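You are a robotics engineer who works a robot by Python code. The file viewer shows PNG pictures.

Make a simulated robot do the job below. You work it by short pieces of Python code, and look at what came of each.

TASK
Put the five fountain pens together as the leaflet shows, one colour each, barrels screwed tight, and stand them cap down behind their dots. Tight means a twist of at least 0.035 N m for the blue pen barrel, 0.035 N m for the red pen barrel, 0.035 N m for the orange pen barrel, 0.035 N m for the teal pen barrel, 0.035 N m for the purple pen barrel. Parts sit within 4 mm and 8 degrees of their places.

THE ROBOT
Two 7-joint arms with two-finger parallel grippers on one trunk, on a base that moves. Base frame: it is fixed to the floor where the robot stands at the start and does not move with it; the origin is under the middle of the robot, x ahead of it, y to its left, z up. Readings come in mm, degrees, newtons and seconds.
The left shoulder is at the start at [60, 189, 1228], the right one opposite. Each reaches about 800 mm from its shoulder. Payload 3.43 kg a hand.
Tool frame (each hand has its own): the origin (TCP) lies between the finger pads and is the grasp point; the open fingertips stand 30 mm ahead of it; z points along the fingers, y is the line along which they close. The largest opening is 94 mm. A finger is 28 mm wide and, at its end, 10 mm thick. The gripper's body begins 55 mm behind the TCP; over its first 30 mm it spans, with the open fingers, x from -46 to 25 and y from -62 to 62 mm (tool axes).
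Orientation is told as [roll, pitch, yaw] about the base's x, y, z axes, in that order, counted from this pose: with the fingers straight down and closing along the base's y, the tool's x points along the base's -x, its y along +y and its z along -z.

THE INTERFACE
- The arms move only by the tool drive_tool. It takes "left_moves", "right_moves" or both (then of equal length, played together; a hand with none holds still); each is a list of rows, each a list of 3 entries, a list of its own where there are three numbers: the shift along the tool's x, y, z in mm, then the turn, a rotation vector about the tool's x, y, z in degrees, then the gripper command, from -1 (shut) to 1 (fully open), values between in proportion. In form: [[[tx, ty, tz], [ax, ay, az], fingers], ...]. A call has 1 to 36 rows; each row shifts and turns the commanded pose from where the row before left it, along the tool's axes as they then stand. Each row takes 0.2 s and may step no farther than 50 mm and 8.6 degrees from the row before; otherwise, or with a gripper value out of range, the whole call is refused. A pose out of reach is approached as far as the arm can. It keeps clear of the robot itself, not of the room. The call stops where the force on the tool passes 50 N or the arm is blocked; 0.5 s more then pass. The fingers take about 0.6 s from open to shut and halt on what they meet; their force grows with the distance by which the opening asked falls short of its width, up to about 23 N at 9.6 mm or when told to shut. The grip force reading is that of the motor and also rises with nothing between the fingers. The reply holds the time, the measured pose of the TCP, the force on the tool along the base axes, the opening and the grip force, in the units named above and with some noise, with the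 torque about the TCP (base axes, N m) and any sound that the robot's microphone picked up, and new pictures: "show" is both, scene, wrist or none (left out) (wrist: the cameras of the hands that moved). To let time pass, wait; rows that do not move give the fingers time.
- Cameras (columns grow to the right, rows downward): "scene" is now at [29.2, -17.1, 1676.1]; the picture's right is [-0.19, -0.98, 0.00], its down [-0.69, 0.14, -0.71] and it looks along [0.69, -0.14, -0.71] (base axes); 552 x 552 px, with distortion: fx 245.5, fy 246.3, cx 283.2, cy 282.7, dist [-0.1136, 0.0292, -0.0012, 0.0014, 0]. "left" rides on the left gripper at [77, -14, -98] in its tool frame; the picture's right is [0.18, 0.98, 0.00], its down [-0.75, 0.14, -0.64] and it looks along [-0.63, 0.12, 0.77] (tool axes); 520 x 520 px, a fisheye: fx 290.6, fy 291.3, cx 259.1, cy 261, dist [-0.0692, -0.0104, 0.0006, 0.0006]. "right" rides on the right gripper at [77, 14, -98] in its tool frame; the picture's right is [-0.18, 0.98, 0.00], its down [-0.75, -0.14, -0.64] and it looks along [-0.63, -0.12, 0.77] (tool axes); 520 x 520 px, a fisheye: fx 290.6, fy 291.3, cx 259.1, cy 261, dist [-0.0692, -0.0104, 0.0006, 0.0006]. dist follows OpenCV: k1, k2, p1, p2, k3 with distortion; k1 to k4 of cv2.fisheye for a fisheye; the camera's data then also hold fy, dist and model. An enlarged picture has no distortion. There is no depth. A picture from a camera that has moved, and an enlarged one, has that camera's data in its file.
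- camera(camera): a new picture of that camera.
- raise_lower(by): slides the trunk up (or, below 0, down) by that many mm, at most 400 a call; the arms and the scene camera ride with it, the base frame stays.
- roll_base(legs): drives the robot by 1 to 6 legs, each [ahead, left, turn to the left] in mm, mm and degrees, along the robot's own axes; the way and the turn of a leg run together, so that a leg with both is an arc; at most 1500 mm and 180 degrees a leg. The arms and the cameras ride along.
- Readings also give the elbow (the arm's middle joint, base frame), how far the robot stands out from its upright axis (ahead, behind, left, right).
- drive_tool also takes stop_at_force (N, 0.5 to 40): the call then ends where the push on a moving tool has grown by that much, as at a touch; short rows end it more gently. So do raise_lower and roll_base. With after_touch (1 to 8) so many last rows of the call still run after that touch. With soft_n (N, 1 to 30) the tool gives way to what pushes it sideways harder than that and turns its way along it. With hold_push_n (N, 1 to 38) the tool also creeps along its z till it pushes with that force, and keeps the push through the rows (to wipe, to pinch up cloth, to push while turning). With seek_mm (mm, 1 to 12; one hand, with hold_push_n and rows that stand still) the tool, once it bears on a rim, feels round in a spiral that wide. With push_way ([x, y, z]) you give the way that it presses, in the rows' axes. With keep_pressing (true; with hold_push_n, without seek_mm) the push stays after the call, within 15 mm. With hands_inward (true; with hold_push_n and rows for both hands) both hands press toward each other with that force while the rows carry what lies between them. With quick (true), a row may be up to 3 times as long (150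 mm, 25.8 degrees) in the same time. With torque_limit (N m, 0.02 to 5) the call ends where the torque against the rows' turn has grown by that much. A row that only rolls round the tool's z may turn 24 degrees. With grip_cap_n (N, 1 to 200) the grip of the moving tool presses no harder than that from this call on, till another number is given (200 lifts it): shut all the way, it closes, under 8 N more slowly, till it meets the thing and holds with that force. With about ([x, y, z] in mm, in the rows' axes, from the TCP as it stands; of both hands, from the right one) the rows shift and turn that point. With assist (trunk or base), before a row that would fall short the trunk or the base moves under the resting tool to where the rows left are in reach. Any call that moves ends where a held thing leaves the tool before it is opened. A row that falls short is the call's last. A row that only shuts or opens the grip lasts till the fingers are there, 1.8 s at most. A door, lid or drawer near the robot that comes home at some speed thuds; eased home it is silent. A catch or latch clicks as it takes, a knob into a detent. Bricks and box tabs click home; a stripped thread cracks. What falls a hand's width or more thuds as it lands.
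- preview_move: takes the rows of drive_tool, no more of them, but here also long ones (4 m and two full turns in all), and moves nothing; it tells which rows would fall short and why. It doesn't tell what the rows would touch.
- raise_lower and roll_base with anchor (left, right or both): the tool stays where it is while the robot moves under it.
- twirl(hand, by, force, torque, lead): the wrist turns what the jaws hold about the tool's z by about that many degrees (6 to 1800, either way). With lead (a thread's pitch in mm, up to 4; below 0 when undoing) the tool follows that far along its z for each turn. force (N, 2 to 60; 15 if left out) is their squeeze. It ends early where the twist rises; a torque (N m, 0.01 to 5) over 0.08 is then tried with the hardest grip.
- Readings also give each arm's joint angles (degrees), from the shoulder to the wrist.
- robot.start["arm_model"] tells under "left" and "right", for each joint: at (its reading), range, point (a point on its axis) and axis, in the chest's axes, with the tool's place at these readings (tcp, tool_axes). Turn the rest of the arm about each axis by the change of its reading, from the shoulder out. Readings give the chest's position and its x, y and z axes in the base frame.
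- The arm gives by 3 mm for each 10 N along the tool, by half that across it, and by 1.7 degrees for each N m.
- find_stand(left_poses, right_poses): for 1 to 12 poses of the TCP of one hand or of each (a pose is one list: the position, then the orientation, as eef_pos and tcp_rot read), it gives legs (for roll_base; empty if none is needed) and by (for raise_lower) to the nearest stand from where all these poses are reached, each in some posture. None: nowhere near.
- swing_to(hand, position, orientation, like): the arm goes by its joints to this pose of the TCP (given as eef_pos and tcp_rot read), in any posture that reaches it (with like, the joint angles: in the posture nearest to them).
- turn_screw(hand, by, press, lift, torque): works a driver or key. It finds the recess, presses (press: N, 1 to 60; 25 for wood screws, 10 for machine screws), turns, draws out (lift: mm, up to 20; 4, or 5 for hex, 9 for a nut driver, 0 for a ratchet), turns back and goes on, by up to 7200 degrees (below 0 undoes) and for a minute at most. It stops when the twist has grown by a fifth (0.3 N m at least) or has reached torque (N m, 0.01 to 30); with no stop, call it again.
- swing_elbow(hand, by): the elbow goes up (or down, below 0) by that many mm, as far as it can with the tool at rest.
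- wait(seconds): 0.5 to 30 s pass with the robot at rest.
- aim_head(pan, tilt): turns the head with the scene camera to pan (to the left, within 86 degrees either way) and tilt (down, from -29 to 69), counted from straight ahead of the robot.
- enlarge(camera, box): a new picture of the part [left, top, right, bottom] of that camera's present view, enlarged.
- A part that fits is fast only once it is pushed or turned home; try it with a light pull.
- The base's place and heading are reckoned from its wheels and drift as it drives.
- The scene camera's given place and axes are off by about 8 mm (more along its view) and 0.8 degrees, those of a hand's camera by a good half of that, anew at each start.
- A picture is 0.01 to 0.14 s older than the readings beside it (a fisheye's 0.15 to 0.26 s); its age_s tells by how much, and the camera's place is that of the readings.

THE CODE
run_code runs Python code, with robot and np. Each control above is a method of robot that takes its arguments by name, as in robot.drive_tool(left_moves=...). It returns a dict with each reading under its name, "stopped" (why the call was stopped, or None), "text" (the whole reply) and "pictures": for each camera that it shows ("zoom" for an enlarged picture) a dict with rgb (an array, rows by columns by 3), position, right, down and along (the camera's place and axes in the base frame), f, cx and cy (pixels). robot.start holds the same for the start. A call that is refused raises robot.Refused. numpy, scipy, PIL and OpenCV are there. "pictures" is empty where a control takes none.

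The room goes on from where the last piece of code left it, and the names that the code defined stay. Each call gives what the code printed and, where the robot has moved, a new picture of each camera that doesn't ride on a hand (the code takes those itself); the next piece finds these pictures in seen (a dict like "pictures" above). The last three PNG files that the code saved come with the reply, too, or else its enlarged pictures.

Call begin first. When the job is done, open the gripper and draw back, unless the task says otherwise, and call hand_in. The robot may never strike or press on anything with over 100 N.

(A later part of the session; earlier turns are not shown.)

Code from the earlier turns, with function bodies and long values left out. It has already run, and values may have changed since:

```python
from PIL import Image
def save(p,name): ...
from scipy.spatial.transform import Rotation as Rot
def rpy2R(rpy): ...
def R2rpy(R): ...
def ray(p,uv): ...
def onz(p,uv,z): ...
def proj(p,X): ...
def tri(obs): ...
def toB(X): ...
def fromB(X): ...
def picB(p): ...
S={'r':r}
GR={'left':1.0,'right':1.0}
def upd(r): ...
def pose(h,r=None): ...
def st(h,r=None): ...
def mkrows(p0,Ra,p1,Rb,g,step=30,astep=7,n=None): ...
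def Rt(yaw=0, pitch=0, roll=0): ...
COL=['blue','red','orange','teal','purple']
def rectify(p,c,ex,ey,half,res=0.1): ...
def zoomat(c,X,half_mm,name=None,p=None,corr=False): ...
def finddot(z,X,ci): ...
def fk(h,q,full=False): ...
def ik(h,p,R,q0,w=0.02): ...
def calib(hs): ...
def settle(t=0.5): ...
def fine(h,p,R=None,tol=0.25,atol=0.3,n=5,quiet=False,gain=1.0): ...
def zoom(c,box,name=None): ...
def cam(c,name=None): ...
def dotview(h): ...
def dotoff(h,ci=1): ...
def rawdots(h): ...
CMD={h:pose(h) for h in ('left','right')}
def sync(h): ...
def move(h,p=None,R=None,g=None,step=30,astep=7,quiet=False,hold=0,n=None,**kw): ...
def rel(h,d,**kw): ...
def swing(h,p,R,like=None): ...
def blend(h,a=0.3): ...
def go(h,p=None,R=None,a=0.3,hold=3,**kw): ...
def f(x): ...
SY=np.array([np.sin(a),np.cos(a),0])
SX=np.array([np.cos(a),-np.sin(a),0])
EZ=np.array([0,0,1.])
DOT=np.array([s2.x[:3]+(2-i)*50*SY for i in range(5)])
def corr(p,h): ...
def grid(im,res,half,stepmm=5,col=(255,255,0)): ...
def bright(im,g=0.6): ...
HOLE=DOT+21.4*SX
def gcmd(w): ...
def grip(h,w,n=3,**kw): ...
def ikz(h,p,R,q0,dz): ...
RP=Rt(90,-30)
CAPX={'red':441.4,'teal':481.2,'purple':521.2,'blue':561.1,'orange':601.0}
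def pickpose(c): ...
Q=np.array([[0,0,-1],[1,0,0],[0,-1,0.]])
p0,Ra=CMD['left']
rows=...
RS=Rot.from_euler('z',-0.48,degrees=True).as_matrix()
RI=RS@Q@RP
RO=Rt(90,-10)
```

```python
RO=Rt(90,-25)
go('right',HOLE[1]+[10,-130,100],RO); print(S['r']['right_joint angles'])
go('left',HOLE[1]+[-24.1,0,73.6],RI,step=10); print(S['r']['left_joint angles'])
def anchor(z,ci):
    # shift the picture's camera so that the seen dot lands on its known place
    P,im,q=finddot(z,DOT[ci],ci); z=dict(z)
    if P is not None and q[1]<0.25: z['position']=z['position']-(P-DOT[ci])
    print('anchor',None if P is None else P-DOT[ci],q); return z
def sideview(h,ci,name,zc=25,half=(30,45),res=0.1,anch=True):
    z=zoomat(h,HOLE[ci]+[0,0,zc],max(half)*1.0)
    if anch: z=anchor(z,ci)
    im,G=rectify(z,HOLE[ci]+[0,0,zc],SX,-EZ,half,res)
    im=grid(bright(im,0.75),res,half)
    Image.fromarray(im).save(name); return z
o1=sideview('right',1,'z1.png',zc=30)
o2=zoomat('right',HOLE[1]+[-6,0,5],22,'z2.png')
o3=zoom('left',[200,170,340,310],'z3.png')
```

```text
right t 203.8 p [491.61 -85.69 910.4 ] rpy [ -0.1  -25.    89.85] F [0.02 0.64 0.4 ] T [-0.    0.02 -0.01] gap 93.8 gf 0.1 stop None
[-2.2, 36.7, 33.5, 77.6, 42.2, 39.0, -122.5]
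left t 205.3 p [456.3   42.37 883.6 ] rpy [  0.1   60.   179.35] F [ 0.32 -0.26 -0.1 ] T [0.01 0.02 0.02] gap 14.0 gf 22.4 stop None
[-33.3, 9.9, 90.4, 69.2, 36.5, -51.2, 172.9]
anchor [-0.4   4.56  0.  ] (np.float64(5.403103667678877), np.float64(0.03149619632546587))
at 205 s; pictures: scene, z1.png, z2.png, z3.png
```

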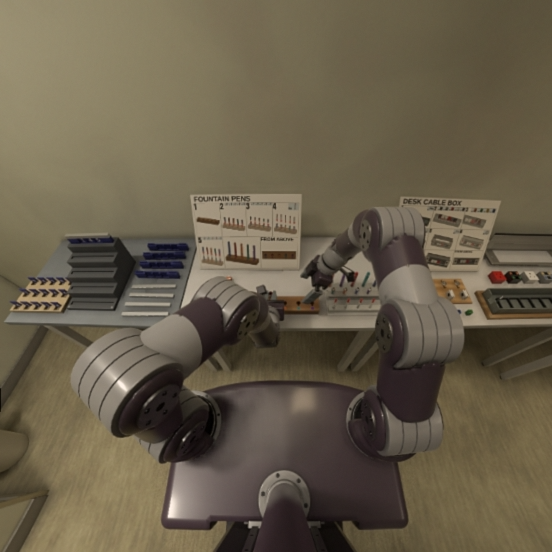

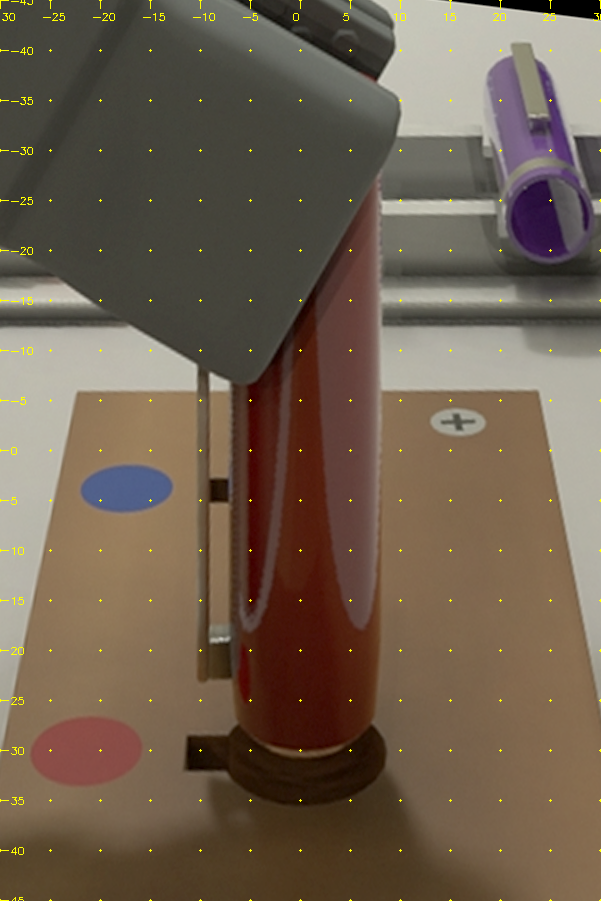

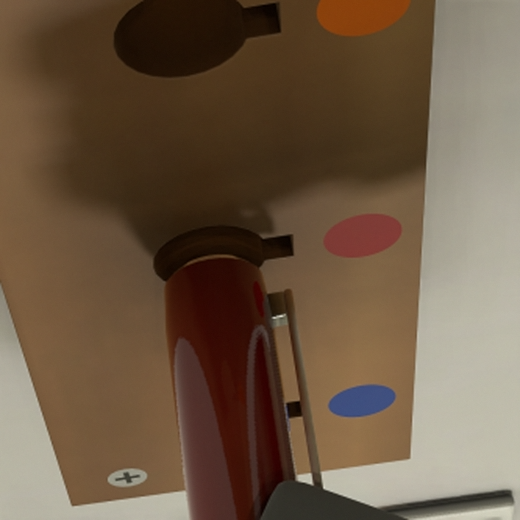

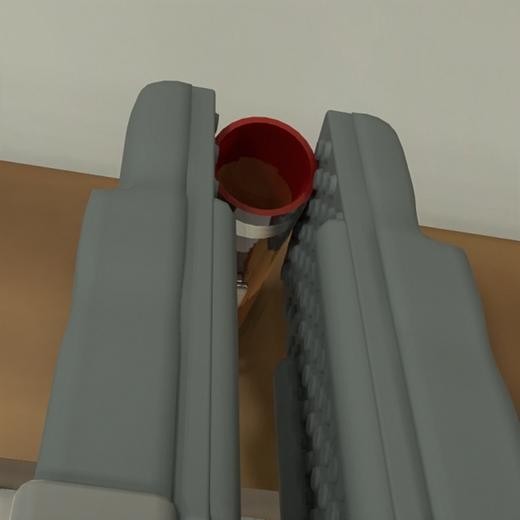

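```python
for ci in (0,3):
    z=zoomat('left',DOT[ci],16); P,im,q=finddot(z,DOT[ci],ci); print(ci,P-DOT[ci],q)
go('left',CMD['left'][0]+[0,0,-14],step=2,stop_at_force=3,a=0)
o1=sideview('right',1,'z1.png',zc=30)
```

```text
0 [0.6 0.6 0. ] (np.float64(5.432618554952699), np.float64(0.05204592206769724))
3 [ 1.08 -0.53  0.  ] (np.float64(5.441446808816012), np.float64(0.030363916463382185))
left t 207.5 p [455.6   42.48 870.7 ] rpy [  0.2   59.8  179.35] F [ 0.58 -0.44 -0.2 ] T [-0.03  0.   -0.04] gap 14.0 gf 22.9 stop None
anchor [-0.13  2.29  0.  ] (np.float64(5.324976431049761), np.float64(0.040900935334424696))
at 208 s; pictures: scene, z1.png
```

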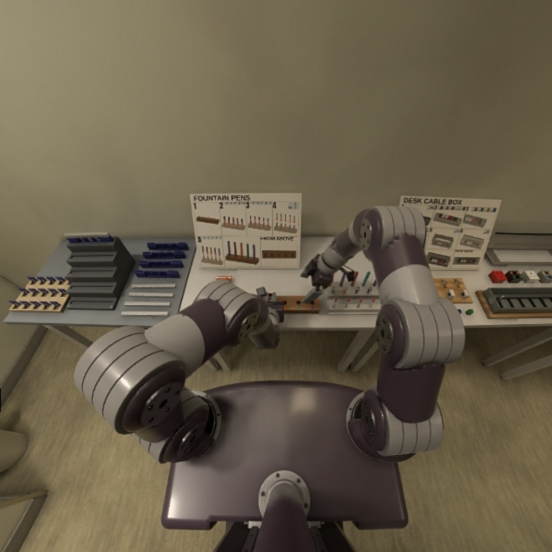

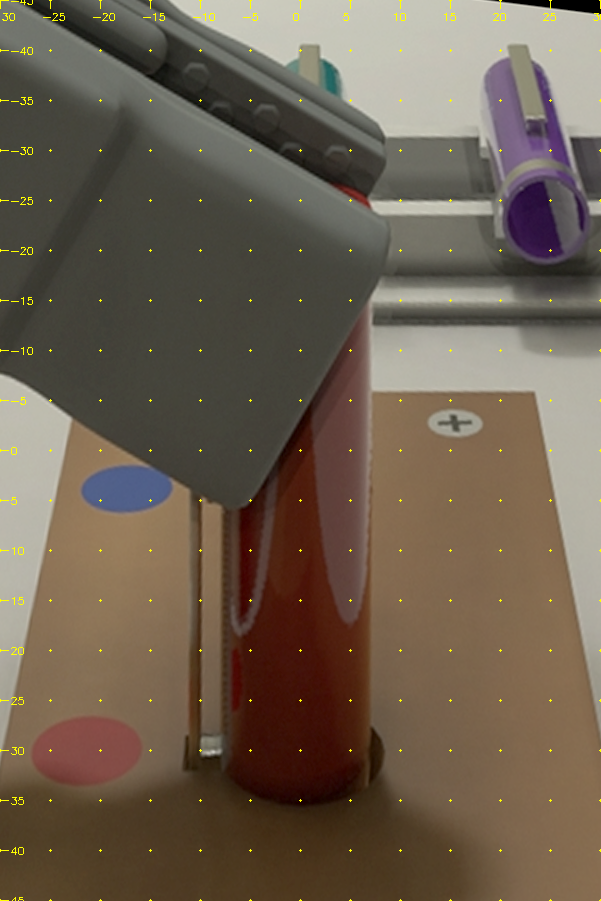

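```python
r=go('left',CMD['left'][0]+[0.3,0,-24],step=2,stop_at_force=4,a=0); print(r['text'])
o1=sideview('right',1,'z1.png',zc=30)
```

```text
RESYNC err [-0.09 -0.86  7.02] 0.6 [-33.5, 14.5, 93.2, 62.4, 36.9, -51.7, 172.5]
left t 210.5 p [456.46  41.49 853.1 ] rpy [ -1.    59.8  178.45] F [-0.33  1.12  0.2 ] T [-0.   -0.05 -0.02] gap 14.0 gf 22.7 stop stopped in row 12 (left hand): the force on the tool changed by as much as was asked; the commanded pose now lies on the row's line, as far along as the tool got
clock: 210.5
left_eef_pos: [495.9, -98.2, 853.1]
left_tcp_rot: [-1.0, 59.8, 141.9]
left_contact_force: [0.4, 1.1, 0.2]
left_ft_torque: [-0.03, -0.04, -0.02]
left_finger_gap: 14.0
left_finger_force: 22.7
left_joint angles: [-33.5, 14.5, 93.2, 62.4, 36.9, -51.7, 172.5]
left_elbow: [325.0, 88.5, 1214.9]
right_eef_pos: [448.3, -221.1, 910.3]
right_tcp_rot: [0.0, -25.0, 53.3]
right_contact_force: [0.4, 0.8, 0.3]
right_ft_torque: [0.02, 0.0, 0.02]
right_finger_gap: 93.8
right_finger_force: 0.1
right_joint angles: [-2.2, 36.0, 30.5, 80.4, 41.4, 39.7, -121.6]
right_elbow: [248.3, -187.7, 1306.0]
left joints allow a turn about the tool's z of: [350.0, 0.0]
trunk travel left (down, up): [-717.0, 273.0]
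robot x, y, heading: [104.5, 140.3, -36.6]
stands out: [553.0, 249.0, 279.0, 257.0]
chest position: [104.9, 139.0, 1144.2]
chest axes: [[0.8038, -0.5949, -0.0016], [0.5949, 0.8038, 0.0003], [0.0011, -0.0012, 1.0]]
head pan, tilt: [0.0, 55.0]
stopped in row 12 (left hand): the force on the tool changed by as much as was asked; the commanded pose now lies on the row's line, as far along as the tool got
anchor [-0.47  2.43  0.  ] (np.float64(5.2090993286035845), np.float64(0.3728434446856456))
at 210 s; pictures: scene, z1.png
```

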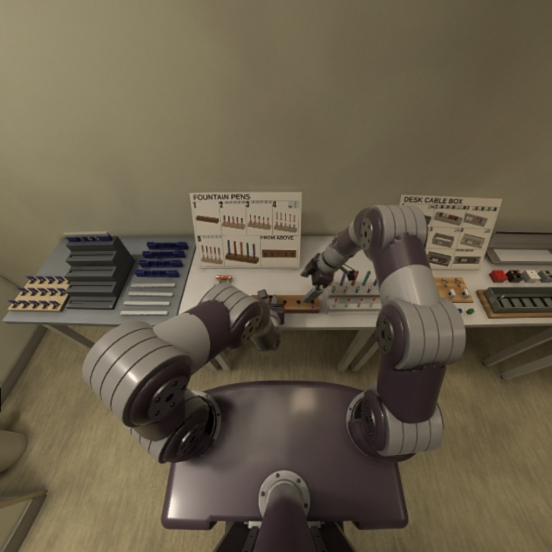

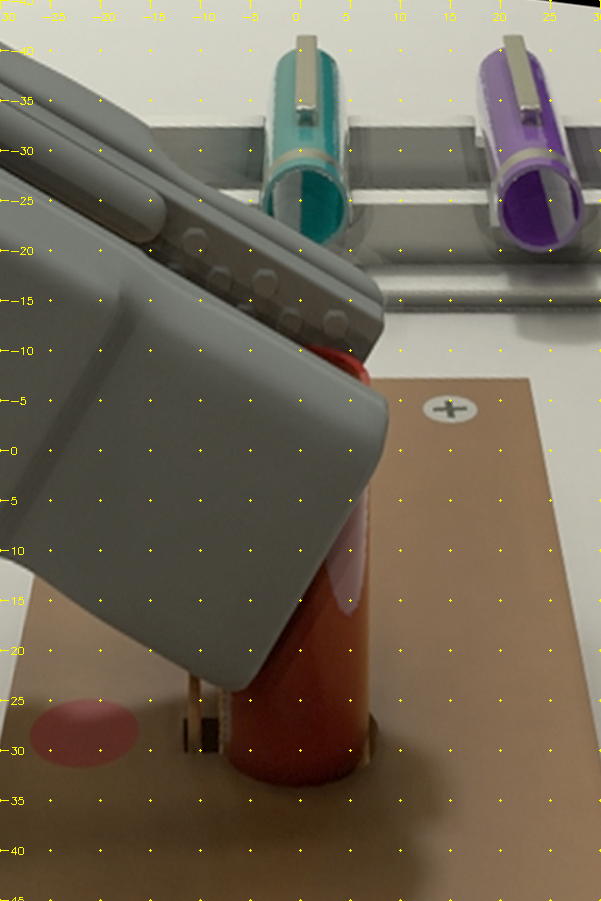

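```python
rel('left',[0,0,-1.5],hold=3)
rel('left',[0,0,1.2],hold=2)
grip('left',27)
go('left',CMD['left'][0]+[-35,0,25],RI,step=10)
o1=sideview('right',1,'z1.png',zc=25)
o3=zoom('left',[180,120,360,300],'z2.png')
```

```text
left t 211.3 p [456.34  41.65 852.8 ] rpy [ -0.3   60.3  179.15] F [0.61 1.7  4.5 ] T [ 0.07 -0.1   0.02] gap 14.0 gf 22.7 stop None
left t 212.0 p [456.52  41.91 852.8 ] rpy [ -0.1   60.1  179.15] F [ 0.83 -1.12  3.5 ] T [-0.04 -0.07  0.  ] gap 14.0 gf 23.4 stop None
left t 213.0 p [455.51  43.28 852.3 ] rpy [ -0.1   60.1  179.15] F [-0.84 -0.38  0.8 ] T [ 0.01  0.01 -0.01] gap 26.9 gf 0.0 stop None
RESYNC err [14.7  -0.49 -9.8 ] 0.7 [-36.4, 8.0, 94.5, 68.5, 40.1, -53.0, 172.7]
left t 214.1 p [436.16  41.01 868.  ] rpy [ -1.2   59.9  178.75] F [-0.54  0.22  1.  ] T [-0.01  0.    0.  ] gap 26.9 gf 0.0 stop None
anchor [0.03 2.11 0.  ] (np.float64(5.331960333474554), np.float64(0.049487561308993386))
at 214 s; pictures: scene, z1.png, z2.png
```

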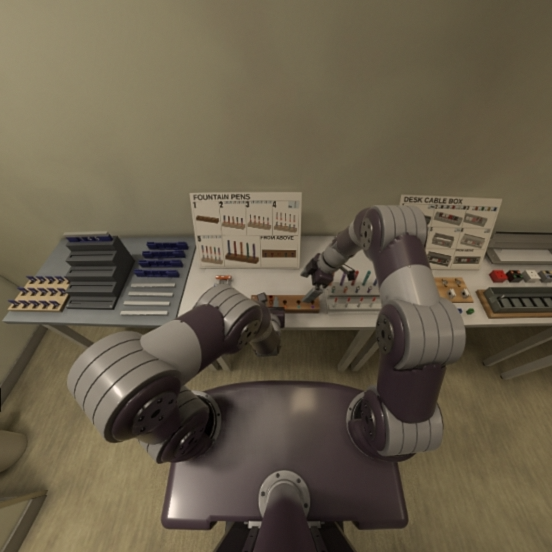

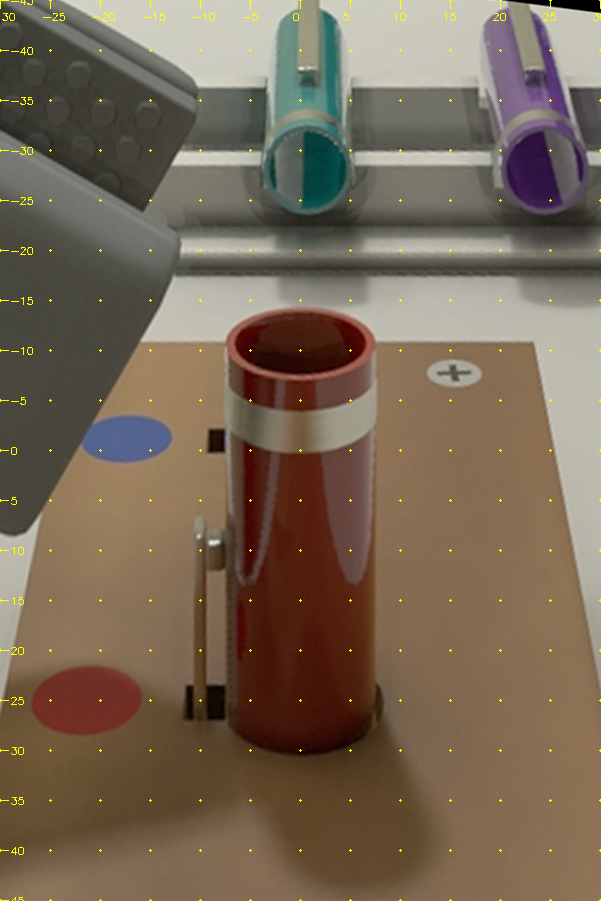

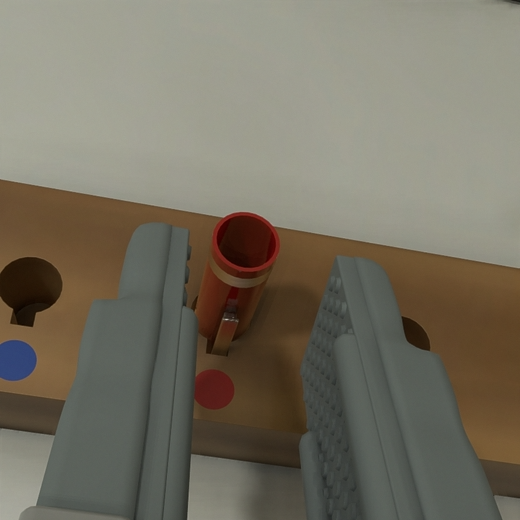

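```python
go('left',CMD['left'][0]+[10,0,60],RI,step=15); print(S['r']['left_joint angles'])
RP2=Rt(-90,30); RI2=RS@Q@RP2; print(RP2,R2rpy(RI2))
for c in CAPX:
    for q0 in ([-13,60,5,98,119,-34,160],[-13,60,5,98,-60,34,-20]):
        print(c,*ik('left',pickpose(c),RP2,q0))
for i in range(5): print(COL[i],*ik('left',HOLE[i]+[-24,0,45],RI2,[-30,60,20,110,30,-70,0]))
```

```text
left t 215.8 p [444.59  42.9  927.8 ] rpy [ -0.1   59.9  179.65] F [ 0.49 -1.    0.7 ] T [0.02 0.02 0.  ] gap 26.9 gf 0.2 stop None
[-35.0, -1.1, 89.0, 79.0, 40.5, -49.5, 170.1]
[[-0.    1.   -0.  ]
 [ 0.87  0.    0.5 ]
 [ 0.5   0.   -0.87]] [ -0.   -60.    -0.48]
red [-13.15  62.81   6.45  98.72 120.87 -34.55 159.07] 0.0009456092924389904
red [-13.15  62.76   6.54  98.69 -59.15  34.55 -20.91] 0.0006114302381249182
teal [-11.95  67.63   2.32  90.5  128.35 -38.58 148.34] 0.007543654608365513
teal [-11.95  67.6    2.37  90.49 -51.67  38.57 -31.64] 0.007264768549895085
purple [-10.95  73.19  -1.3   80.36 134.75 -43.72 138.62] 0.013138454691263617
purple [-10.95  73.18  -1.27  80.37 -45.26  43.71 -41.35] 0.012913737146959769
blue [-10.1   80.17  -4.92  67.69 140.23 -50.3  129.56] 0.019927166202567945
blue [-10.1   80.16  -4.91  67.7  -39.78  50.28 -50.42] 0.019748138610999118
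orange [ -9.37  90.31  -9.02  49.36 145.21 -59.8  120.  ] 0.037236157065345596
orange [ -9.01  87.87 -12.29  60.51 -37.54  52.   -56.12] 8.89507884392578
blue [-23.26  58.55  25.14 115.88  19.99 -78.27   7.6 ] 0.0038330825701447593
red [-33.37  59.14  22.69 113.03  29.47 -72.75   8.38] 0.0011167914090470074
orange [-41.62  60.41  19.54 108.98  38.24 -66.9    6.38] 0.002399592486605302
teal [-48.22  62.57  15.87 103.74  46.79 -61.5    1.85] 0.005722498421553774
purple [-53.49  65.73  11.82  97.25  55.55 -56.98  -4.94] 0.009836216229177023
at 216 s; pictures: scene
```

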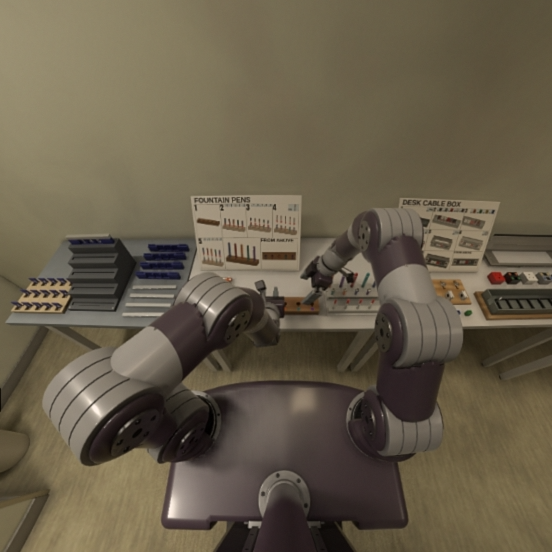

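```python
go('right',HOLE[3]+[10,-130,135],RO)
go('left',[445,150,980],RI,step=25); 
q,e=ik('left',[481,200,950],RP2,[-12,55,2,100,130,-40,148]); print(q,e)
swing('left',[481,200,950],RP2,q)
P=pickpose('teal')+[0,0,1]
go('left',P+[0,0,30],RP2); print(S['r']['left_joint angles'])
def capview(c,name):
    z=zoomat('left',[CAPX[c],228,796.8],50)
    im,G=rectify(z,[CAPX[c],228,796.8],[0,-1,0],[-1,0,0],(45,30),0.1)
    Image.fromarray(grid(bright(im,0.8),0.1,(45,30))).save(name)
capview('teal','z1.png'); cam('left','l.png');
```

```text
right t 217.3 p [ 488.46 -187.73  946.8 ] rpy [ -0.   -25.    89.85] F [-0.4 -0.8  0. ] T [-0.    0.02 -0.01] gap 93.8 gf 0.0 stop None
RESYNC err [  2.1  -33.91 -16.6 ] 0.5 [-18.8, -18.4, 93.2, 89.2, 22.8, -44.8, 172.4]
left t 218.6 p [447.1  116.09 963.4 ] rpy [ -0.9   59.7  178.75] F [-0.12  0.16 -0.2 ] T [ 0.    0.01 -0.01] gap 26.9 gf 0.0 stop None
[-12.29  49.47  -1.28 101.18 137.47 -46.25 136.44] 0.0038307547525747287
left t 221.0 p [481.32 199.72 949.6 ] rpy [ -0.2   30.1  -90.05] F [-0.82  0.26  0.1 ] T [-0.02 -0.01  0.  ] gap 26.9 gf 0.1 stop None
[-12.2, 33.3, 37.7, 74.9, 139.5, -48.8, 133.3]
left t 222.4 p [480.38 199.64 850.9 ] rpy [ -0.1   29.9  -90.15] F [ 0.12  0.34 -1.3 ] T [-0.03  0.04  0.  ] gap 26.9 gf 0.1 stop None
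[-12.1, 48.2, 40.4, 65.3, 134.1, -42.8, 140.8]
at 222 s; pictures: scene, z1.png, l.png
```

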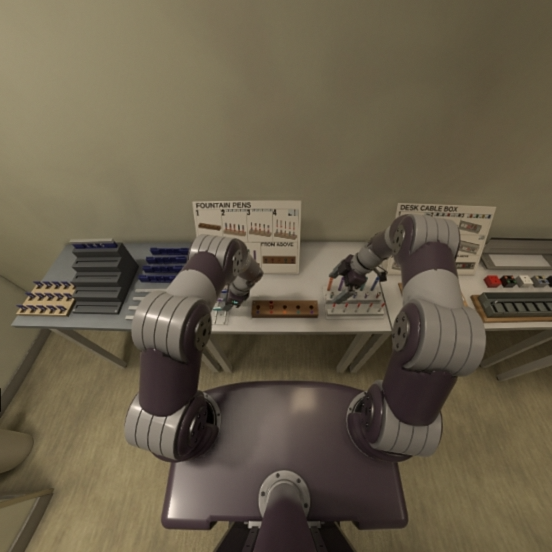

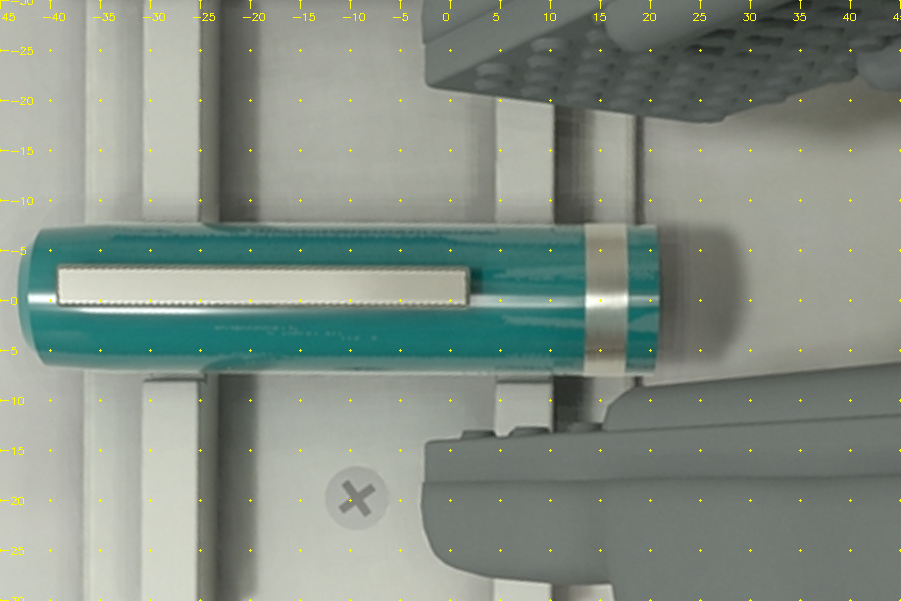

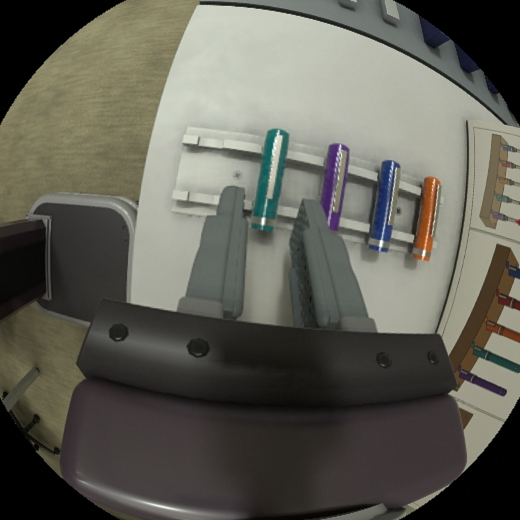

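```python
def heldcap(name):
    p,R=pose('left'); z=zoom('left',[190,110,350,290]); p,R=z['tcp']
    Rr=R@RP2.T
    im,G=rectify(z,p+Rr@np.array([0,26.4,-24.3]),Rr@[0,-1,0],Rr@[-1,0,0],(48,20),0.1)
    Image.fromarray(grid(bright(im,0.8),0.1,(48,20))).save(name)
def pickcap(c):
    P=pickpose(c)+[0,0,1]
    r=go('left',P,RP2,step=5,stop_at_force=4,a=0.2)
    if r['stopped']: return False
    grip('left',0,n=4)
    r=go('left',CMD['left'][0]+[0,0,15],step=4,stop_at_force=6,a=0)
    go('left',CMD['left'][0]+[0,0,50]); heldcap('z1.png'); return True
pickcap('teal')
p0,Ra=CMD['left']; pm=np.array([440,150,930.]); pe=HOLE[3]+[-24,0,125]
rows=mkrows(p0,Ra,pm,Ra,-1,n=1)+mkrows(pm,Ra,pe,RI2,-1,n=20)+mkrows(pe,RI2,pe-[0,0,85],RI2,-1,n=3)
print(robot.preview_move(left_moves=rows)['text'])
```

```text
left t 224.4 p [481.48 202.19 821.4 ] rpy [ -0.1   30.   -90.25] F [-0.38  0.84  0.6 ] T [ 0.03  0.02 -0.01] gap 26.9 gf 0.0 stop None
left t 225.6 p [481.56 202.75 822.9 ] rpy [ -0.2   30.   -90.35] F [ 0.36 -0.48  0.9 ] T [0.03 0.02 0.  ] gap 14.0 gf 22.6 stop None
left t 227.2 p [482.28 202.29 838.  ] rpy [ -0.2   30.   -90.35] F [ 0.34  0.38 -0.1 ] T [-0.01 -0.01 -0.02] gap 14.0 gf 23.8 stop None
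left t 228.4 p [479.9  202.64 886.6 ] rpy [ -0.2   30.   -90.35] F [-0.68  0.24 -0.4 ] T [-0.01  0.01 -0.02] gap 14.0 gf 23.3 stop None
left hand would fall short: row 10, 11, 12, 13, 14, 15, 16, 17, 18, 19, 20, 21, 22, 23, 24 (row 10: joint 3, 7 at its end (1 is at the shoulder); short by 5.0 mm and 3.0 degrees; another posture of the arm reaches the last pose; with assist the robot looks for a place from which the rows are in reach)
at 228 s; pictures: scene, z1.png
```

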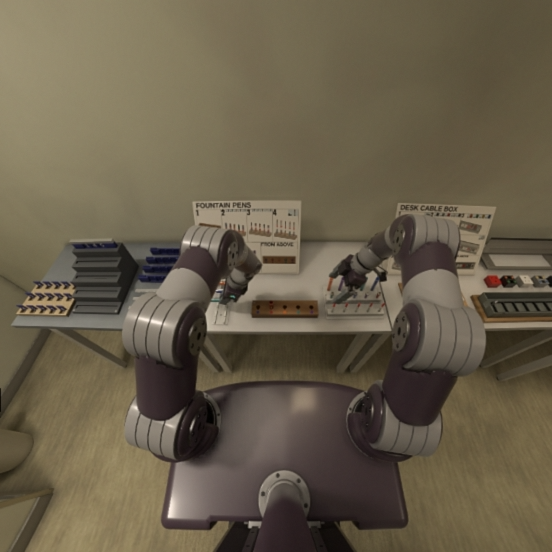

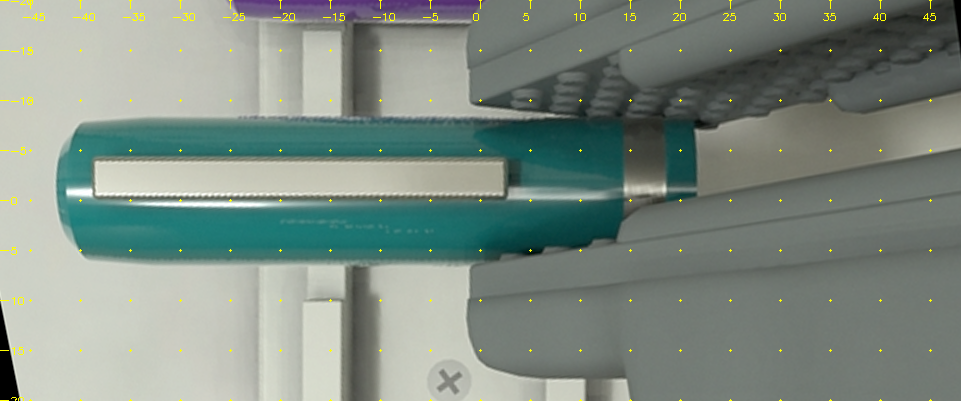

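```python
def swingcheck(h,q1,pts=((0,0,30),(77,0,-98),(-46,0,-55),(0,62,-55),(0,-62,-55),(-48,0,55),(48,0,55))):
    q0=np.array(S['r'][h+'_joint angles']); A=[]
    for t in np.linspace(0,1,21):
        P,R=fk(h,q0+(q1-q0)*t); A+=[P+R@np.array(x) for x in pts]
    A=np.array(A); print('swept box',A.min(0),A.max(0)); return A
def toinsert(ci):
    go('left',[470,170,960],RP2)
    pe=np.array([440,60,960.])
    q,e=ik('left',pe,RI2,[-30,45,20,115,30,-70,5]); print(q,e)
    A=swingcheck('left',q)
    assert A[:,2].min()>870 and A[:,0].max()<640 and A[:,1].min()>-100
    swing('left',pe,RI2,q)
    go('left',HOLE[ci]+[-24.1,0,125],RI2)
    go('left',HOLE[ci]+[-24.1,0,73.6],RI2,step=12); print(S['r']['left_joint angles'])
def frontview(ci,name,zc=20,half=(25,35),res=0.1):
    z=zoomat('left',HOLE[ci]+[0,0,zc],max(half)*1.0)
    im,G=rectify(z,HOLE[ci]+[0,0,zc],-SY,-EZ,half,res)
    Image.fromarray(grid(bright(im,0.75),res,half)).save(name); return z
toinsert(3)
o1=sideview('right',3,'z1.png',zc=30)
f1=frontview(3,'z2.png')
```

```text
left t 229.7 p [471.3  170.25 962.  ] rpy [  0.    30.   -89.85] F [-0.74 -0.68 -0.1 ] T [-0.    0.02 -0.02] gap 14.0 gf 22.9 stop None
[-32.19  40.16  24.74 127.28  28.82 -70.6    6.76] 0.0010035137632371516
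swept box [316.63  -1.6  890.93] [ 541.83  268.26 1087.38]
Traceback (most recent call last):
  File "code40", line 20, in <module>
    toinsert(3)
    ~~~~~~~~^^^
  File "code40", line 13, in toinsert
    swing('left',pe,RI2,q)
    ~~~~~^^^^^^^^^^^^^^^^^
  File "code18", line 21, in swing
    r=_swing(h,p,R,like); CMD[h]=(np.array(p,float),R); return r
  File "code13", line 22, in swing
    r=upd(robot.swing_to(hand=h,position=fromB(p).tolist(),orientation=R2rpy(RB@R).tolist(),**kw)); st(h); print(r[h+'_joint angles']); return r
          ~~~~~~~~~~~~~~^^^^^^^^^^^^^^^^^^^^^^^^^^^^^^^^^^^^^^^^^^^^^^^^^^^^^^^^^^^^^^^^^^^^^^^^^
Refused: it found no way there; nothing moved
at 230 s; pictures: scene
```

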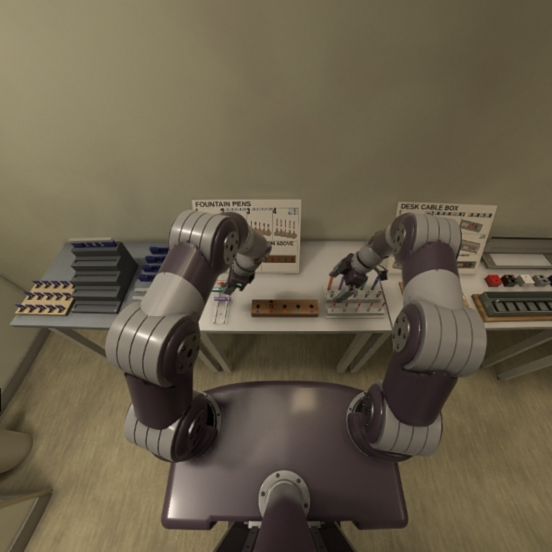

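```python
def pathrows(h,p1,R1,q1,N=30):
    q0=np.array(S['r'][h+'_joint angles']); p0,Ra=CMD[h]
    Rs=[fk(h,q0+(q1-q0)*t)[1] for t in np.linspace(0,1,N+1)]; Rs[0]=Ra; Rs[-1]=R1
    rows=[]
    for i in range(N):
        rows+=mkrows(p0+(p1-p0)*i/N,Rs[i],p0+(p1-p0)*(i+1)/N,Rs[i+1],GR[h],45,8.5)
    return rows
print(S['r']['left_joint angles'])
pe=np.array([450,80,950.])
q,e=ik('left',pe,RI2,[-30,45,20,115,30,-70,5]); print(q,e)
rows=pathrows('left',pe,RI2,q,N=30); print(len(rows))
print(robot.preview_move(left_moves=rows[:36])['text'])
```

```text
[-16.3, 30.1, 38.4, 75.8, 142.3, -51.6, 134.5]
[-26.79  41.96  25.58 125.99  23.72 -72.34   6.25] 0.0024871462306444085
30
every row is in reach
at 230 s; pictures: scene
```

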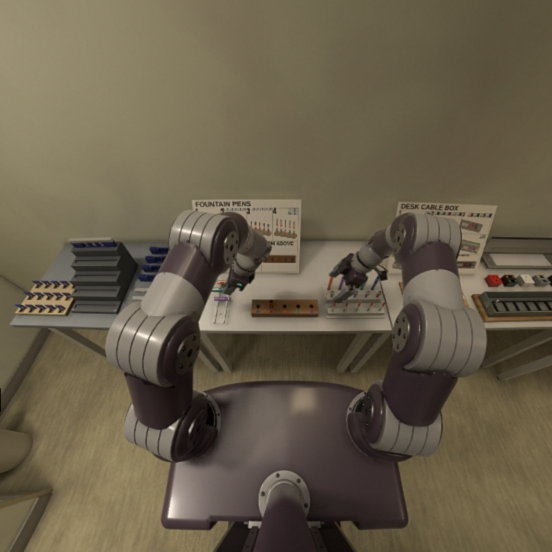

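```python
def runpath(h,p1,R1,q0,N=30):
    q,e=ik(h,p1,R1,q0); rows=pathrows(h,np.array(p1,float),R1,q,N)
    assert len(rows)<=36
    t=robot.preview_move(**{h+'_moves':rows})['text']
    assert t.startswith('every row'),t
    r=upd(robot.drive_tool(**{h+'_moves':rows})); CMD[h]=(np.array(p1,float),R1); go(h); print(S['r'][h+'_joint angles'])
    assert not r['stopped'],r['stopped']
def toinsert(ci):
    go('left',[470,170,960],RP2)
    runpath('left',[450,80,950],RI2,[-30,45,20,115,30,-70,5])
    go('left',HOLE[ci]+[-24.1,0,125],RI2)
    go('left',HOLE[ci]+[-24.1,0,73.6],RI2,step=12); print(S['r']['left_joint angles'])
toinsert(3)
o1=sideview('right',3,'z1.png',zc=30)
f1=frontview(3,'z2.png')
```

```text
left t 230.6 p [469.78 170.62 959.7 ] rpy [  0.    30.   -89.85] F [ 0.18  0.26 -0.4 ] T [0.02 0.   0.  ] gap 14.0 gf 23.2 stop None
left t 238.0 p [450.65  78.89 948.3 ] rpy [  0.2  -60.1   -0.55] F [0.92 0.43 0.7 ] T [-0.02 -0.04  0.  ] gap 14.0 gf 22.8 stop None
[-26.8, 29.9, 44.3, 114.2, 24.7, -67.7, 3.9]
left t 240.3 p [456.41 -57.01 937.  ] rpy [  0.3  -60.1   -0.75] F [-0.3 -0.1  0.2] T [-0.01  0.01 -0.01] gap 14.0 gf 22.9 stop None
left t 242.0 p [455.03 -57.16 883.3 ] rpy [  0.3  -60.1   -0.75] F [ 0.54 -0.72 -0.3 ] T [ 0.01 -0.02  0.02] gap 14.0 gf 22.9 stop None
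[-48.3, 48.4, 37.1, 92.2, 49.0, -58.6, -2.1]
anchor [-0.21  0.79  0.  ] (np.float64(5.383355533495342), np.float64(0.03355628256454896))
at 242 s; pictures: scene, z1.png, z2.png
```

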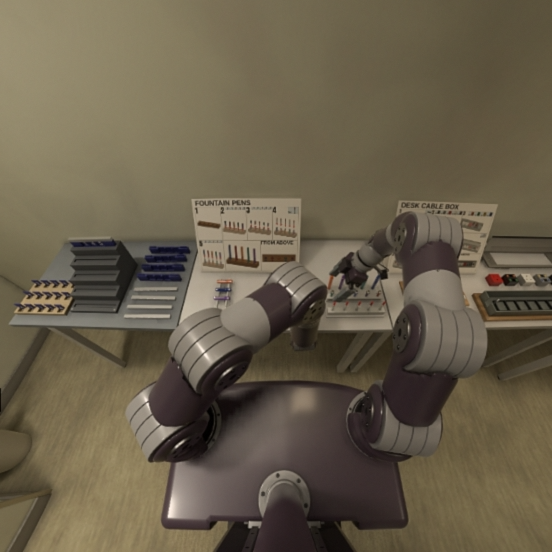

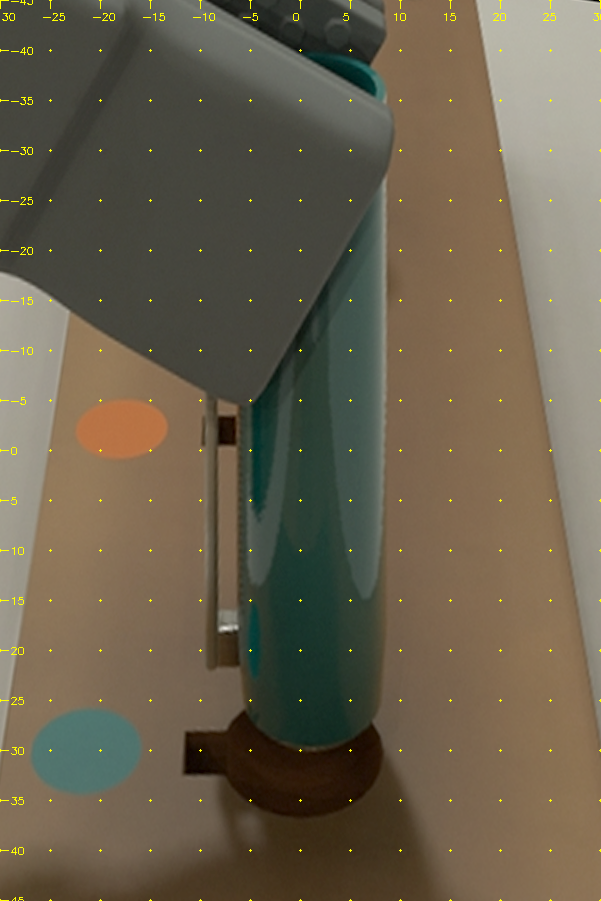

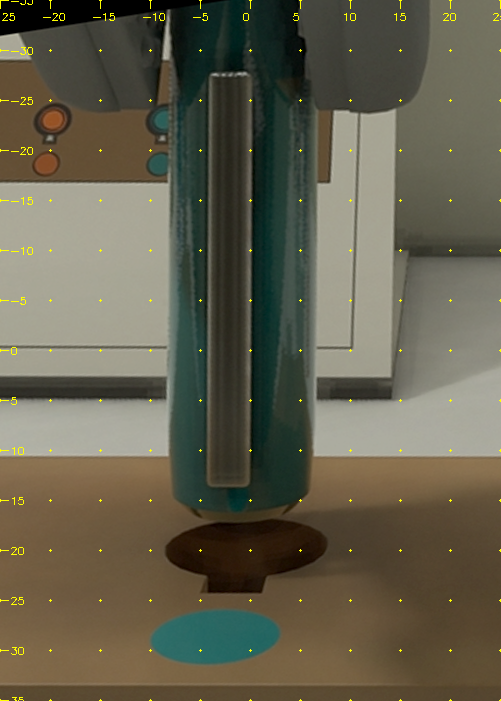

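```python
def seatcap(ci,dx,dy):
    rel('left',[dx,dy,0],hold=2)
    r=go('left',CMD['left'][0]+[0,0,-36],step=2,stop_at_force=4,a=0)
    z=pose('left')[0][2]
    if z>855: print('NOT DOWN',z); return False
    rel('left',[0,0,-1.2],hold=3); rel('left',[0,0,1.2],hold=1,quiet=True)
    grip('left',27)
    go('left',CMD['left'][0]+[-35,0,25],RI2,step=10); return True
seatcap(3,-0.8,-0.5)
o1=sideview('right',3,'z1.png',zc=25)
f1=frontview(3,'z2.png')
```

```text
left t 242.7 p [455.71 -56.91 882.3 ] rpy [  0.3  -60.1   -0.75] F [-0.08  0.44  0.4 ] T [0.   0.   0.01] gap 14.0 gf 22.6 stop None
RESYNC err [-0.97 -0.65  4.81] 0.1 [-48.6, 54.1, 37.5, 87.6, 48.6, -59.6, -0.8]
left t 246.7 p [453.52 -58.65 852.8 ] rpy [  0.3  -60.1   -0.75] F [ 0.57 -0.94 -0.1 ] T [-0.01 -0.02 -0.01] gap 14.0 gf 23.2 stop stopped in row 18 (left hand): the force on the tool changed by as much as was asked; the commanded pose now lies on the row's line, as far along as the tool got
left t 247.6 p [453.8  -58.69 852.7 ] rpy [  0.1  -60.3   -0.55] F [0.48 0.36 2.8 ] T [ 0.02 -0.09 -0.03] gap 14.0 gf 22.9 stop None
left t 249.1 p [453.5  -58.29 852.9 ] rpy [  0.4  -60.    -0.65] F [-0.5 -0.5  0. ] T [ 0.03 -0.    0.01] gap 27.1 gf 0.1 stop None
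left t 251.0 p [419.45 -57.02 878.3 ] rpy [ -0.6  -59.9    0.15] F [ 1.4  -0.71  0.4 ] T [-0.    0.02  0.  ] gap 27.1 gf 0.0 stop None
anchor [-0.3   0.86  0.  ] (np.float64(5.400263965541124), np.float64(0.03070129692152777))
at 251 s; pictures: scene, z1.png, z2.png
```

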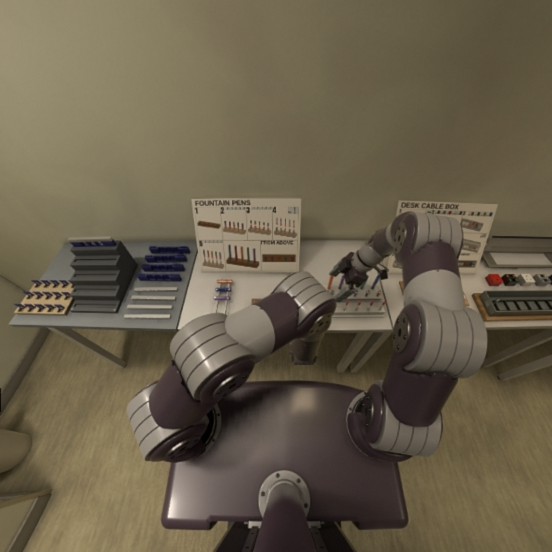

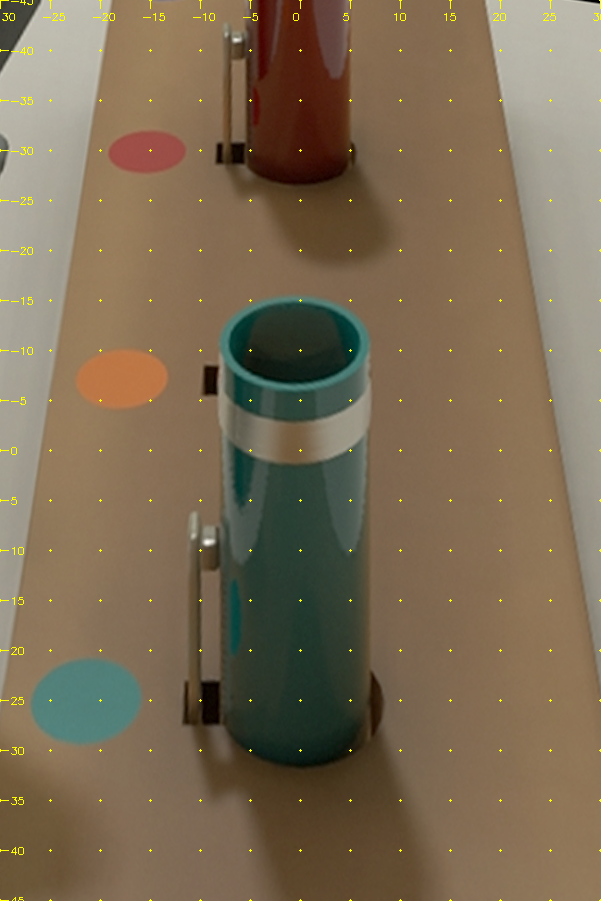

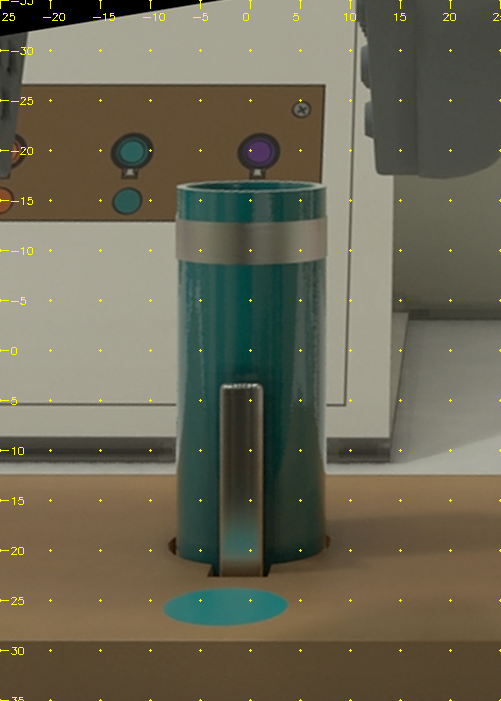

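```python
def move(h,p=None,R=None,g=None,step=30,astep=7,quiet=False,hold=0,n=None,**kw):
    p0,Ra=CMD[h]
    p=p0 if p is None else np.array(p,float); R=Ra if R is None else R
    if g is not None: GR[h]=g
    rows=mkrows(p0,Ra,p,R,GR[h],step,astep,n)+[[[0,0,0],[0,0,0],float(GR[h])]]*hold
    for i in range(0,len(rows),36):
        r=upd(robot.drive_tool(**{h+'_moves':rows[i:i+36]},**kw))
        if r['stopped']: break
    pm,Rm=pose(h); ea=np.linalg.norm(Rot.from_matrix(Rm.T@R).as_rotvec(degrees=True))
    if r['stopped'] and 'as far along' in r['stopped'] and np.linalg.norm(p-p0)>1 and ea<2.5:
        d=p-p0; CMD[h]=(p0+d*np.clip((pm-p0)@d/(d@d),0,1),R); r['stopped']=r['stopped'][:60]
    elif r['stopped'] or np.linalg.norm(pm-p)>5 or ea>2.5:
        sync(h); print('RESYNC err',pm-p,round(ea,1),r[h+'_joint angles'])
    else: CMD[h]=(p,R)
    if not quiet or r['stopped']: st(h)
    for ln in r['text'].split('\n'):
        if any(w in ln for w in ('sound','click','thud','crack','heard')): print('   >>',ln)
    return r
def topick(c):
    go('left',[430,CMD['left'][0][1],950],RI2,a=0.6,quiet=True)
    go('left',[450,80,950],RI2,quiet=True)
    runpath('left',[470,170,960],RP2,[-16,35,30,80,140,-50,135])
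    P=pickpose(c)+[0,0,1]
    go('left',[P[0],P[1],900],RP2,quiet=True)
    go('left',P+[0,0,30],RP2,step=15); print(S['r']['left_joint angles'])
    capview(c,'z2.png')
topick('purple')
go('right',HOLE[4]+[10,-130,145],RO)
```

```text
left t 261.8 p [471.62 170.49 959.2 ] rpy [ -0.4   30.   -90.05] F [-0.63  1.02 -0.2 ] T [-0.01 -0.04  0.  ] gap 27.1 gf 0.1 stop None
[-16.2, 28.7, 41.0, 73.3, 143.0, -52.7, 133.2]
left t 264.6 p [523.11 200.94 851.1 ] rpy [  0.2   30.   -89.85] F [-0.34 -0.38  0.6 ] T [-0.02 -0.02 -0.02] gap 27.1 gf 0.1 stop None
[-11.0, 52.9, 37.0, 55.4, 139.1, -48.7, 132.5]
right t 265.7 p [ 488.18 -237.23  954.3 ] rpy [ -0.   -24.9   89.85] F [ 0.94  0.57 -0.3 ] T [ 0.    0.   -0.01] gap 93.8 gf 0.0 stop None
at 266 s; pictures: scene, z2.png
```

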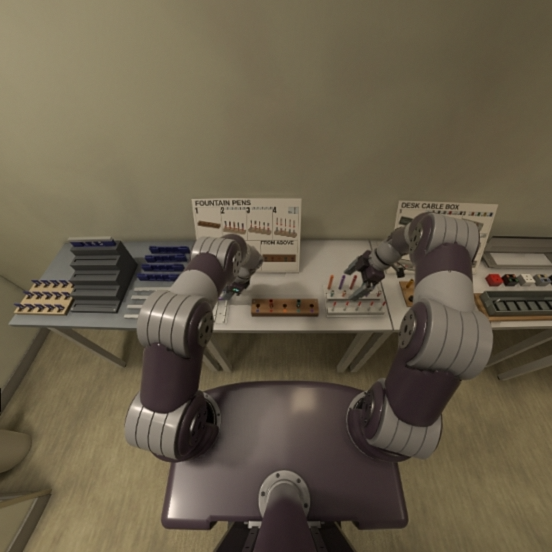

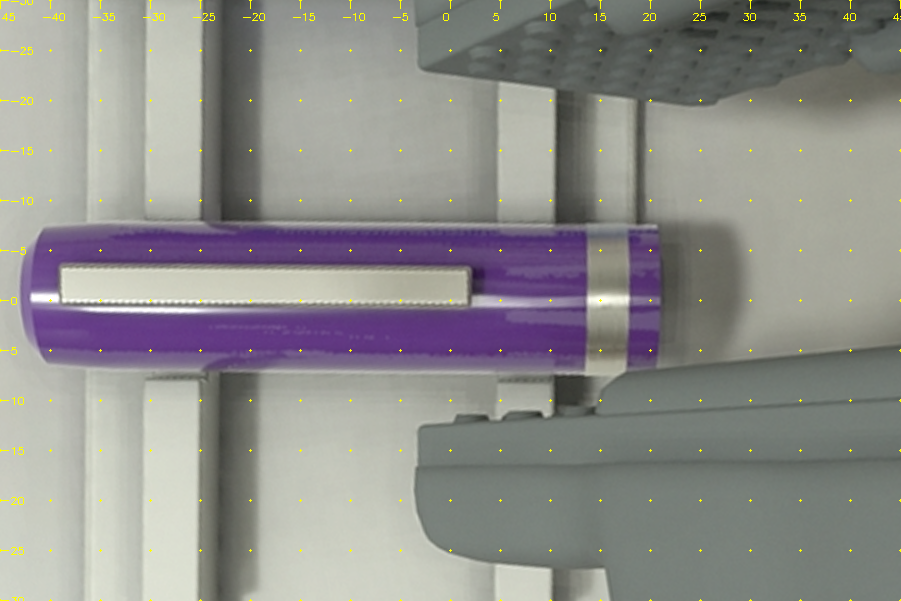

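```python
CMD['left']=(CMD['left'][0]+[1.0,0,0],CMD['left'][1])
if pickcap('purple'):
    toinsert(4)
    o1=sideview('right',4,'z2.png',zc=20,half=(30,30))
    f1=frontview(4,'z3.png')
```

```text
left t 267.7 p [521.32 202.35 820.  ] rpy [  0.1   30.2  -89.75] F [-0.44  0.42  2.4 ] T [ 0.01 -0.07 -0.02] gap 27.0 gf 0.1 stop None
left t 268.9 p [521.44 202.19 819.9 ] rpy [  0.2   30.3  -89.75] F [ 0.03 -1.22  1.9 ] T [ 0.07 -0.04  0.  ] gap 14.0 gf 22.3 stop None
left t 270.5 p [520.16 202.24 836.1 ] rpy [  0.1   30.2  -89.75] F [-0.9  -0.79  0.9 ] T [ 0.02  0.01 -0.01] gap 14.0 gf 23.5 stop None
left t 271.6 p [520.49 201.12 887.4 ] rpy [ -0.1   30.1  -90.15] F [ 0.02  0.64 -0.1 ] T [0.02 0.01 0.  ] gap 14.0 gf 23.0 stop None
left t 273.4 p [468.13 169.65 960.4 ] rpy [  0.    30.1  -90.15] F [ 1.48 -0.15  0.4 ] T [0.02 0.01 0.01] gap 14.0 gf 22.7 stop None
left t 280.7 p [450.69  79.66 950.5 ] rpy [  0.1  -60.    -0.65] F [-0.72 -0.04 -0.9 ] T [ 0.01 -0.02 -0.04] gap 14.0 gf 23.1 stop None
[-26.7, 24.6, 45.9, 115.1, 24.9, -65.2, 2.7]
left t 283.5 p [ 453.87 -106.32  934.3 ] rpy [  0.1  -60.    -0.65] F [-0.54 -0.28 -0.3 ] T [ 0.04  0.02 -0.02] gap 14.0 gf 23.1 stop None
left t 285.2 p [ 455.03 -107.2   884.  ] rpy [  0.1  -60.    -0.65] F [0.1 0.2 0.5] T [ 0.    0.01 -0.03] gap 14.0 gf 23.1 stop None
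[-53.5, 49.6, 33.4, 87.1, 58.3, -54.5, -9.7]
anchor [0.8  1.46 0.  ] (np.float64(5.409370218899891), np.float64(0.03678340961702869))
at 285 s; pictures: scene, z1.png, z2.png, z3.png
```

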